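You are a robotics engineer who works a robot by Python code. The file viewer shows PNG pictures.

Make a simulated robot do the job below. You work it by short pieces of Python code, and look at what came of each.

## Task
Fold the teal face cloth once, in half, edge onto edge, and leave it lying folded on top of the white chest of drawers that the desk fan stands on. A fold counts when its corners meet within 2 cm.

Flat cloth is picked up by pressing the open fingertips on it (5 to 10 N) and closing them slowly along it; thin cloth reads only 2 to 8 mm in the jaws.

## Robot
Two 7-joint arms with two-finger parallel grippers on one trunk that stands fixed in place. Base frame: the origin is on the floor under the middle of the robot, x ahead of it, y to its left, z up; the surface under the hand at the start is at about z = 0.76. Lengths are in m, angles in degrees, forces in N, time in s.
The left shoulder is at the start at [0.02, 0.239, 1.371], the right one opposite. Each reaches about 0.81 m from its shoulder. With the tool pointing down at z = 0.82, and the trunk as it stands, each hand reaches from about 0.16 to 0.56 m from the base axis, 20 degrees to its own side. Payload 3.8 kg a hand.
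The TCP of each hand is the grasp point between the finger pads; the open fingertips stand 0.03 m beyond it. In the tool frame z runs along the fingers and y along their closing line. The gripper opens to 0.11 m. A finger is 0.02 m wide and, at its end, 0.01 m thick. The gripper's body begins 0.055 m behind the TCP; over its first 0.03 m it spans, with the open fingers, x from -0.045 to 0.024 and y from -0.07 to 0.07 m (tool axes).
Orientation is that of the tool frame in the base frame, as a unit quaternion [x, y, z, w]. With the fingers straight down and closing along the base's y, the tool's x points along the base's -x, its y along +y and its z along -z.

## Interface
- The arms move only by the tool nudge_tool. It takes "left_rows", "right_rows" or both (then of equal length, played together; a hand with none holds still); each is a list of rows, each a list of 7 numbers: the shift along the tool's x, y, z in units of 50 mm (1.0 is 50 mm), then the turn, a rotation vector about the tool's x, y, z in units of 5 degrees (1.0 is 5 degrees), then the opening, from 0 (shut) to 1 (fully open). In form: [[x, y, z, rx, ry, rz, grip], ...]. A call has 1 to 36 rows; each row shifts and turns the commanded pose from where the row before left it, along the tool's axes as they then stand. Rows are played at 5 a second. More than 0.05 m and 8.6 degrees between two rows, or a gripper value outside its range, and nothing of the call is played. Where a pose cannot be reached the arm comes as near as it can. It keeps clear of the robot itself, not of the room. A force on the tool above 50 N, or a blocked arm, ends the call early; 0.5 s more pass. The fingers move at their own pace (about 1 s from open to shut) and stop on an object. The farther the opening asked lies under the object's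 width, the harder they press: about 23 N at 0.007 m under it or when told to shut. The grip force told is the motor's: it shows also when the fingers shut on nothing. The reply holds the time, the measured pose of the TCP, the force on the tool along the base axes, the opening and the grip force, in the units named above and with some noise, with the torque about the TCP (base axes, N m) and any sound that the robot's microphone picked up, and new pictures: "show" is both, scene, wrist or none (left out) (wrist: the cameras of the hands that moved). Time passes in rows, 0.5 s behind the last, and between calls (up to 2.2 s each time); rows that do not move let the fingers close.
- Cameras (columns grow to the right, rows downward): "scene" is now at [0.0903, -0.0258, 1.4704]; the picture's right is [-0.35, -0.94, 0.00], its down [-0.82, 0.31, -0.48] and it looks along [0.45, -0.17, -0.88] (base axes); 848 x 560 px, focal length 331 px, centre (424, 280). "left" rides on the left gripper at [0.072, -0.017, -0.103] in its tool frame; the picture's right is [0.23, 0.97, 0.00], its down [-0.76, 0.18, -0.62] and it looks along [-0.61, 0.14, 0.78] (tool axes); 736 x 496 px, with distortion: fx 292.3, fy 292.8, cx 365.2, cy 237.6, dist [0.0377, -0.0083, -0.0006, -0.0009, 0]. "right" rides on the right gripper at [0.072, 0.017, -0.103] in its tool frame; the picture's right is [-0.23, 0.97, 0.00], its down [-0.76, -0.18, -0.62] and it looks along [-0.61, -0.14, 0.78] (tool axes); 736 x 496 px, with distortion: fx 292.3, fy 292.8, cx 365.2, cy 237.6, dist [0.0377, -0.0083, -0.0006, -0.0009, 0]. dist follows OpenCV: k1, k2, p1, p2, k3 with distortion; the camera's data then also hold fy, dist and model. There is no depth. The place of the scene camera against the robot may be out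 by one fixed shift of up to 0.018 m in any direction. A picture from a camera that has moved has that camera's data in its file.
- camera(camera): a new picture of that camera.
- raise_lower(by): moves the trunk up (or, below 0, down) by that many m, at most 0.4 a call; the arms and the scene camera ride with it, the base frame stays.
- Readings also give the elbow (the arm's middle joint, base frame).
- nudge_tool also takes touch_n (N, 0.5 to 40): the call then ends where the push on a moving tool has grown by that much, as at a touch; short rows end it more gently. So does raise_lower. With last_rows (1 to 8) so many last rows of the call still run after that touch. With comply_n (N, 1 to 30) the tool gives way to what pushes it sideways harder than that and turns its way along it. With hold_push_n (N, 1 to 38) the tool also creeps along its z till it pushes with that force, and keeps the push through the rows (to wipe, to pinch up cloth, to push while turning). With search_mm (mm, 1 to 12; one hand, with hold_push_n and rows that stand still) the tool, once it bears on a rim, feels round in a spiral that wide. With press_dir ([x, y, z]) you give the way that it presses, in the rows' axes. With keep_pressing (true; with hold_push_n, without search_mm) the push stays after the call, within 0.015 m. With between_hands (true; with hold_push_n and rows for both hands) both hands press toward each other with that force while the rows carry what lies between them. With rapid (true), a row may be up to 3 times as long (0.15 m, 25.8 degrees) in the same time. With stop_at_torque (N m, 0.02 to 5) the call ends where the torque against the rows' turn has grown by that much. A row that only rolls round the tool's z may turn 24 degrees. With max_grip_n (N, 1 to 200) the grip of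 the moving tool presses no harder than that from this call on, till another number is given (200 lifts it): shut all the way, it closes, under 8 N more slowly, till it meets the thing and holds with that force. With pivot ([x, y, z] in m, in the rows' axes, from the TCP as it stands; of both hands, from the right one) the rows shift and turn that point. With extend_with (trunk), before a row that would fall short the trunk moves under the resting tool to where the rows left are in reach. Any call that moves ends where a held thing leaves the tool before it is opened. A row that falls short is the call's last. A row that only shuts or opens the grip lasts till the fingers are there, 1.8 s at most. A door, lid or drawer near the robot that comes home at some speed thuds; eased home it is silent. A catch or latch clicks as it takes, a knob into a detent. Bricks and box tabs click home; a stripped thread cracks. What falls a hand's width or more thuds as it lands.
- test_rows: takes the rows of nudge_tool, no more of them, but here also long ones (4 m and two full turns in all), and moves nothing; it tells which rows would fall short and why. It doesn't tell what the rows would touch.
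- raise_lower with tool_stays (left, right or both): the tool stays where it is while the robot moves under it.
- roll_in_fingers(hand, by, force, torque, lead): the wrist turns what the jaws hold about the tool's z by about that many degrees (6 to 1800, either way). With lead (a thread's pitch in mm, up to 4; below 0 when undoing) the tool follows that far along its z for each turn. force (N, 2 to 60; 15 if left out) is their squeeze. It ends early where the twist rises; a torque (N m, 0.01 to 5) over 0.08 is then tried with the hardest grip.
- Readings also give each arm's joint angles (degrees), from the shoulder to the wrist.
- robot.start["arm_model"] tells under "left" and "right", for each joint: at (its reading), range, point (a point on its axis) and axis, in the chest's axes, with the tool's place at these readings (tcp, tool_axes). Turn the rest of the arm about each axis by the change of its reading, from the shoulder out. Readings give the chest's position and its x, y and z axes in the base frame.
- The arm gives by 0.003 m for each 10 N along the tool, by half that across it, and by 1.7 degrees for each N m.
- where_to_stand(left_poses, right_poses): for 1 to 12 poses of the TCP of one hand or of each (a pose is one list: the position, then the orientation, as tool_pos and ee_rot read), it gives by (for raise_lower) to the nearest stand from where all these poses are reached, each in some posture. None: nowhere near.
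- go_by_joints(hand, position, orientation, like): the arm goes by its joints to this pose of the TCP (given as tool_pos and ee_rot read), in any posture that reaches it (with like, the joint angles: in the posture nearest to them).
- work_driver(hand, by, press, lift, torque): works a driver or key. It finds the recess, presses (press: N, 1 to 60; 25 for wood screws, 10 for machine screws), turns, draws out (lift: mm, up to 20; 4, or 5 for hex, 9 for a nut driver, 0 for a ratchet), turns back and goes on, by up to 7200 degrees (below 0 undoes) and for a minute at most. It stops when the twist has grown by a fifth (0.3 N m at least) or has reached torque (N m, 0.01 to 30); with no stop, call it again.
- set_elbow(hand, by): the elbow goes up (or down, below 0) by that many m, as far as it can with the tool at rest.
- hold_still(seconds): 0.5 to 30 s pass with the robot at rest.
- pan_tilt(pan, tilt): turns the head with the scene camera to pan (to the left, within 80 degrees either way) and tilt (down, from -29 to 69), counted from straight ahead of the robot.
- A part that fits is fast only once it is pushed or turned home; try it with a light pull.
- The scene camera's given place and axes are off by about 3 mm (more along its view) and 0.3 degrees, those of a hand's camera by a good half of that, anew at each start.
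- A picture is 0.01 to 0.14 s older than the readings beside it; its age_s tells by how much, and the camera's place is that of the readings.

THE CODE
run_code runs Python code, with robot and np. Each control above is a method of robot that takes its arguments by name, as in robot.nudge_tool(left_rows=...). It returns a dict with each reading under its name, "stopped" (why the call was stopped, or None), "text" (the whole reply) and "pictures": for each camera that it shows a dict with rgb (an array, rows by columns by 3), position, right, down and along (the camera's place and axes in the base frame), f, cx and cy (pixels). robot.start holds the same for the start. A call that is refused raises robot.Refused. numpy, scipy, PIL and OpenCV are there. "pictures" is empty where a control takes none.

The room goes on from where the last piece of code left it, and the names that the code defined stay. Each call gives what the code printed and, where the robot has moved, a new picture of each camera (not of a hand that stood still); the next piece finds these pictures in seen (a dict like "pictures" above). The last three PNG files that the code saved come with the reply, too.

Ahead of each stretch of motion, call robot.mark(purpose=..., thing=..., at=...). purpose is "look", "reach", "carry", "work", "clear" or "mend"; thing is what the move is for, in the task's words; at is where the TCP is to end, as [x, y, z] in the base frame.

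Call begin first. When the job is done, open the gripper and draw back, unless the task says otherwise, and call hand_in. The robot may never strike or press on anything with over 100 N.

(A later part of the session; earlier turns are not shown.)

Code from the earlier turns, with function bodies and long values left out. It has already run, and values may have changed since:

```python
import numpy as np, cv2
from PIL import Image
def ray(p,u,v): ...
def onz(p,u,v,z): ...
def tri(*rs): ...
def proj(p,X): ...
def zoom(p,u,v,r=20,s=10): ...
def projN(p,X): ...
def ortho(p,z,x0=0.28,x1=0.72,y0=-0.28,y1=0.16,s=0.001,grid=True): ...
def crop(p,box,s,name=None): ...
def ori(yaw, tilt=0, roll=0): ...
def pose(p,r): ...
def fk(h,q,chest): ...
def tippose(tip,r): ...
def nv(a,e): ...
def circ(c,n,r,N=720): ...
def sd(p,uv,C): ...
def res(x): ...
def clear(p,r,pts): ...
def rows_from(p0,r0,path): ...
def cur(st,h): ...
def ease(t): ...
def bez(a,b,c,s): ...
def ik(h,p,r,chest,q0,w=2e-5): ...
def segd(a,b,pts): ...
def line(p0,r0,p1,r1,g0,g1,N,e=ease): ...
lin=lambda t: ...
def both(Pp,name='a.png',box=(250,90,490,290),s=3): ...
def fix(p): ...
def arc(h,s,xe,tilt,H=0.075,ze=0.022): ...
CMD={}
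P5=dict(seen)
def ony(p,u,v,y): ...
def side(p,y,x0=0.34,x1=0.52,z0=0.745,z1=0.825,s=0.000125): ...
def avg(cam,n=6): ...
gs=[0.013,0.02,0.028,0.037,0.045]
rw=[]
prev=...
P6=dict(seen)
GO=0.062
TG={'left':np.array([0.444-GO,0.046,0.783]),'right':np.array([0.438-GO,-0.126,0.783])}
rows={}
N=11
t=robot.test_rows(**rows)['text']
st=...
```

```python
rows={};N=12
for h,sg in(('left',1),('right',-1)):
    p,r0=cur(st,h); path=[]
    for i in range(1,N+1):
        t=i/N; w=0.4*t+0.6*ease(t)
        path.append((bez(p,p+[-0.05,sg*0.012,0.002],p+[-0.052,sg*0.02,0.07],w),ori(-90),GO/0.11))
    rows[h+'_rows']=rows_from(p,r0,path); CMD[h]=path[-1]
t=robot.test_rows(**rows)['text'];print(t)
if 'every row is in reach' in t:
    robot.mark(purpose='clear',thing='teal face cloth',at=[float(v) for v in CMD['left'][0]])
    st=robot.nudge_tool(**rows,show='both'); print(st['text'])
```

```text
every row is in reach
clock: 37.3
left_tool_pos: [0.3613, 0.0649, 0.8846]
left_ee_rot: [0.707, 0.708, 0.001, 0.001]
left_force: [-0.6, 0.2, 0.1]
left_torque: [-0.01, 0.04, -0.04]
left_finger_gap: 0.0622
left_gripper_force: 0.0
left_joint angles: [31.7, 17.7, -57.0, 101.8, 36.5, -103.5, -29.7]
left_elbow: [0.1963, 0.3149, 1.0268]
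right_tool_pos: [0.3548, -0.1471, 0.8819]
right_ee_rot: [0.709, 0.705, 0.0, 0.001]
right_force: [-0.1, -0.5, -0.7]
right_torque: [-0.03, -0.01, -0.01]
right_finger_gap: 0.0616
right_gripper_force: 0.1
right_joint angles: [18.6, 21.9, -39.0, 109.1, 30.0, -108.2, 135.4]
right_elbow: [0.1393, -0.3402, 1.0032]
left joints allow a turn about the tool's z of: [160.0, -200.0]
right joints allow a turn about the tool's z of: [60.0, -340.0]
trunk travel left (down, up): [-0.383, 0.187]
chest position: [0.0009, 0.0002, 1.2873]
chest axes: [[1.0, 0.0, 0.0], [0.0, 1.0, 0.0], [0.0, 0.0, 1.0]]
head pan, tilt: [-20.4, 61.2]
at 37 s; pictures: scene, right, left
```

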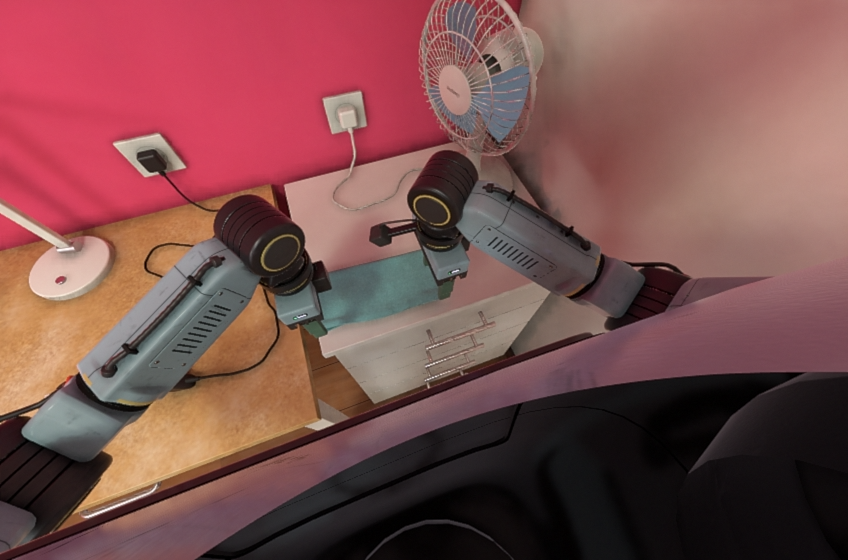

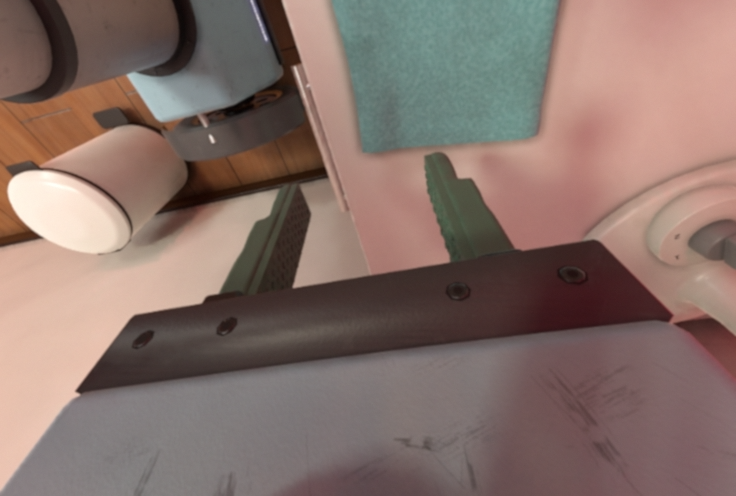

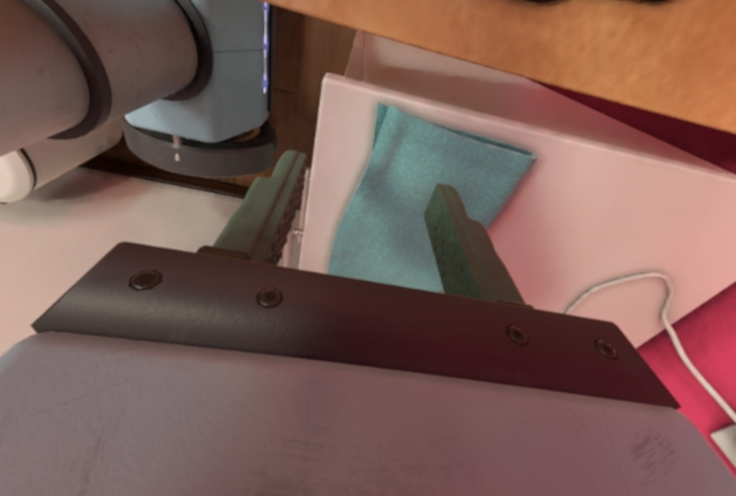

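```python
P7=dict(seen)
Image.fromarray(np.hstack([ortho(P7['left'],0.766,0.32,0.50,-0.05,0.11,0.00025)[:720],ortho(P7['right'],0.766,0.32,0.50,-0.21,-0.05,0.00025)[:720]])).save('o.png')
Image.fromarray(np.hstack([crop(P7['left'],(350,85,430,165),8),crop(P7['right'],(330,100,410,180),8)])).save('a.png')
crop(P7['scene'],(285,230,475,350),6,'b.png')
a=onz(P7['left'],377,101.5,0.763);b=onz(P7['left'],388,105,0.768);print('left',a,b,np.linalg.norm(a-b))
b=onz(P7['right'],364,152,0.767);print('right top',b,np.linalg.norm(b-[0.354,-0.1637,0.763]))
```

```text
left [0.366  0.0849 0.763 ] [0.3737 0.0856 0.768 ] 0.00918231713915464
right top [ 0.3503 -0.1592  0.767 ] 0.007067971558216371
at 37 s; pictures: o.png, a.png, b.png
```

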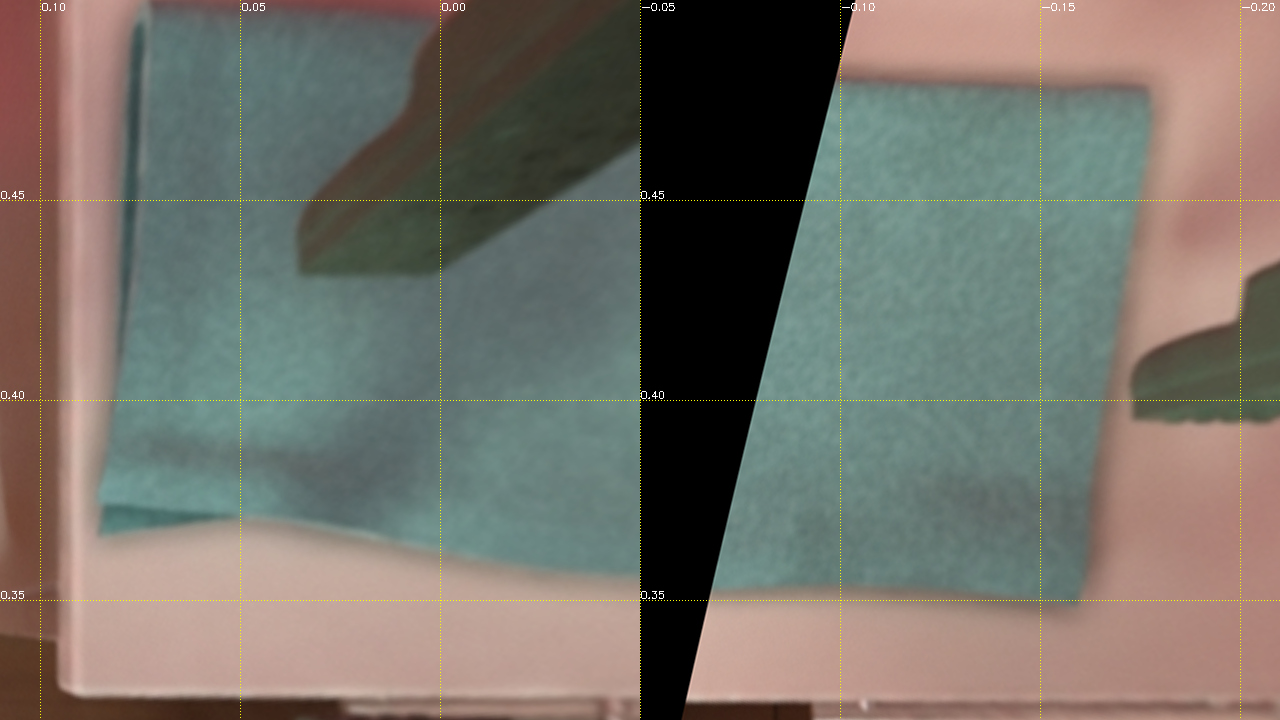

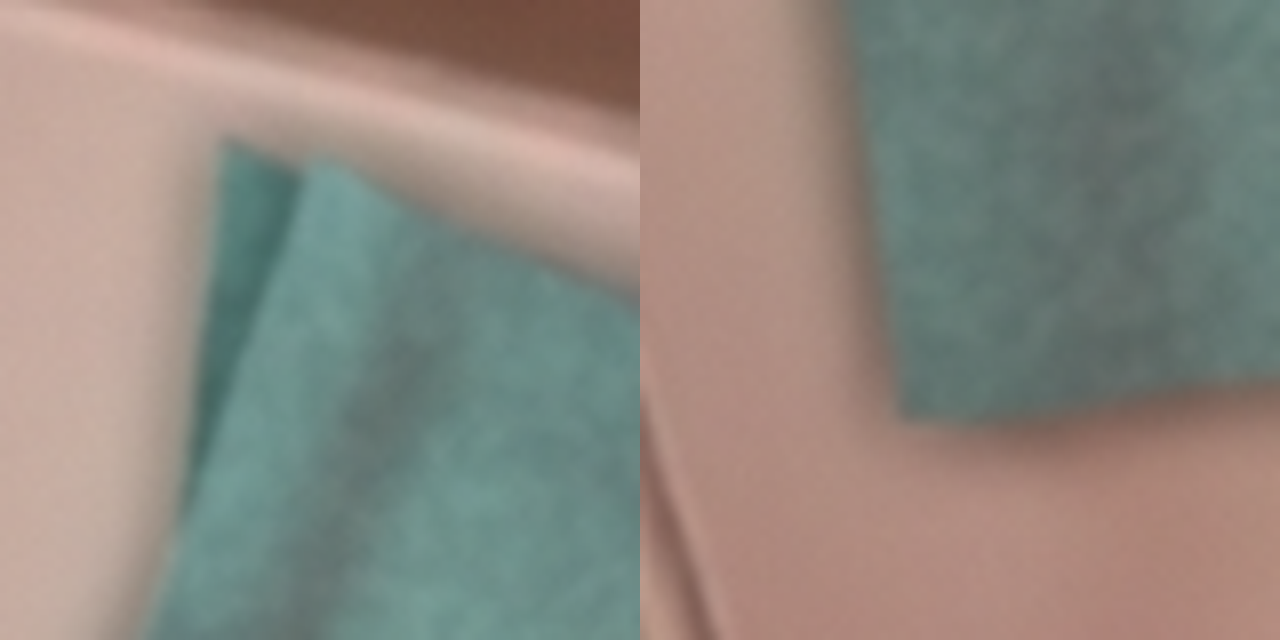

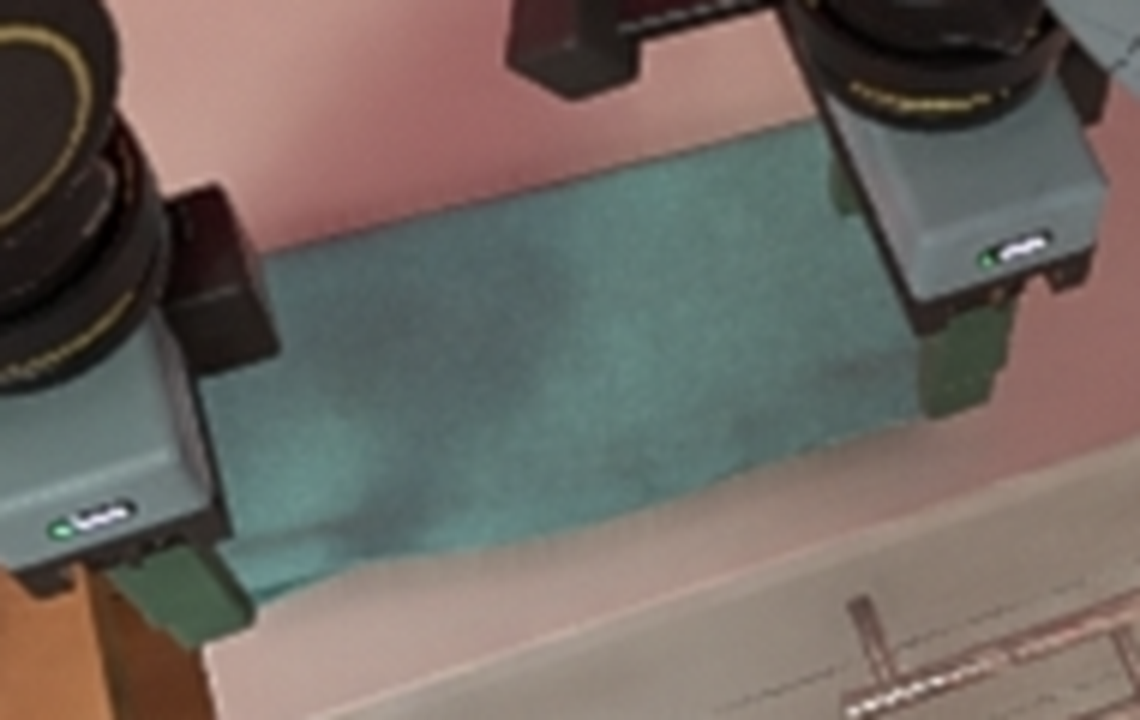

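```python
rows={}
for h in('left','right'):
    p,r0=cur(st,h); path=line(p,r0,p+[0,0,0.07],ori(-90,8),GO/0.11,1.0,7)
    path=[(a,b,min(g,1.0)) for a,b,g in path]
    rows[h+'_rows']=rows_from(p,r0,path); CMD[h]=path[-1]
    q,e=ik(h,path[-1][0],path[-1][1],np.array([0,0,1.287]),np.array(st[h+'_joint angles'])); el=fk(h,q,np.array([0,0,1.287]))[2][3]; print(q.round(),el)
t=robot.test_rows(**rows)['text'];print(t)
if 'every row is in reach' in t and el[1]>-0.39:
    robot.mark(purpose='clear',thing='teal face cloth',at=[float(v) for v in CMD['left'][0]])
    st=robot.nudge_tool(**rows,show='both'); print(st['text'])
```

```text
[  35.   18.  -56.  114.   35. -111.  -25.] [0.2126 0.3174 1.0389]
[  22.   25.  -39.  122.   31. -114.  141.] [ 0.1539 -0.3565  1.0168]
every row is in reach
clock: 39.0
left_tool_pos: [0.3621, 0.0659, 0.9546]
left_ee_rot: [0.705, 0.706, 0.049, 0.048]
left_force: [-0.5, 0.6, -1.0]
left_torque: [0.03, 0.02, -0.03]
left_finger_gap: 0.1099
left_gripper_force: 0.0
left_joint angles: [43.3, 22.8, -65.3, 113.8, 43.2, -105.2, -16.9]
left_elbow: [0.2416, 0.3391, 1.0703]
right_tool_pos: [0.3537, -0.147, 0.954]
right_ee_rot: [0.704, 0.707, 0.048, 0.048]
right_force: [0.9, 0.2, -0.2]
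right_torque: [0.0, -0.01, 0.01]
right_finger_gap: 0.1098
right_gripper_force: 0.1
right_joint angles: [22.7, 24.7, -39.5, 121.8, 31.4, -114.3, 141.2]
right_elbow: [0.1568, -0.3574, 1.019]
left joints allow a turn about the tool's z of: [180.0, -200.0]
right joints allow a turn about the tool's z of: [30.0, -350.0]
trunk travel left (down, up): [-0.383, 0.187]
chest position: [0.0008, 0.0003, 1.2869]
chest axes: [[1.0, 0.0, 0.0001], [0.0, 1.0, -0.0001], [-0.0001, 0.0001, 1.0]]
head pan, tilt: [-20.4, 61.2]
at 39 s; pictures: scene, right, left
```

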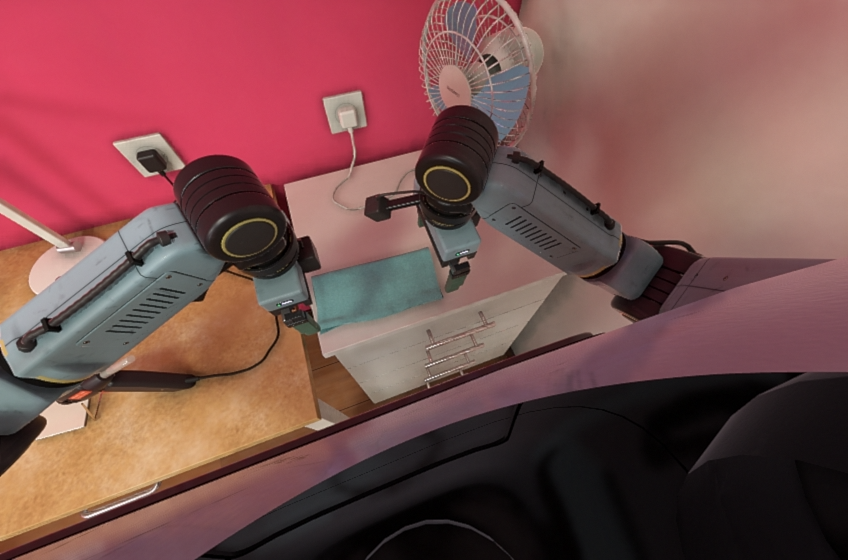

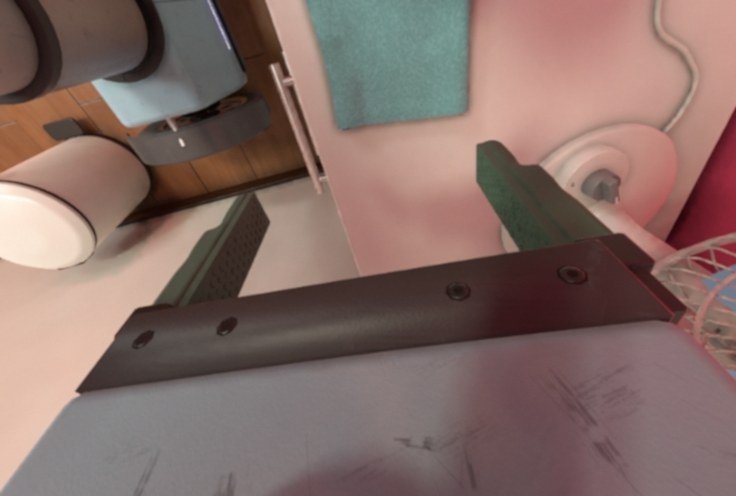

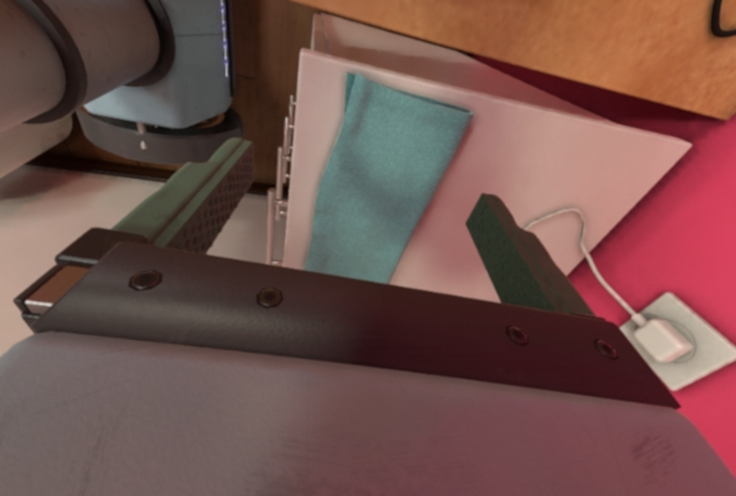

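Request:
hand_in()

```text
Handed in.
```

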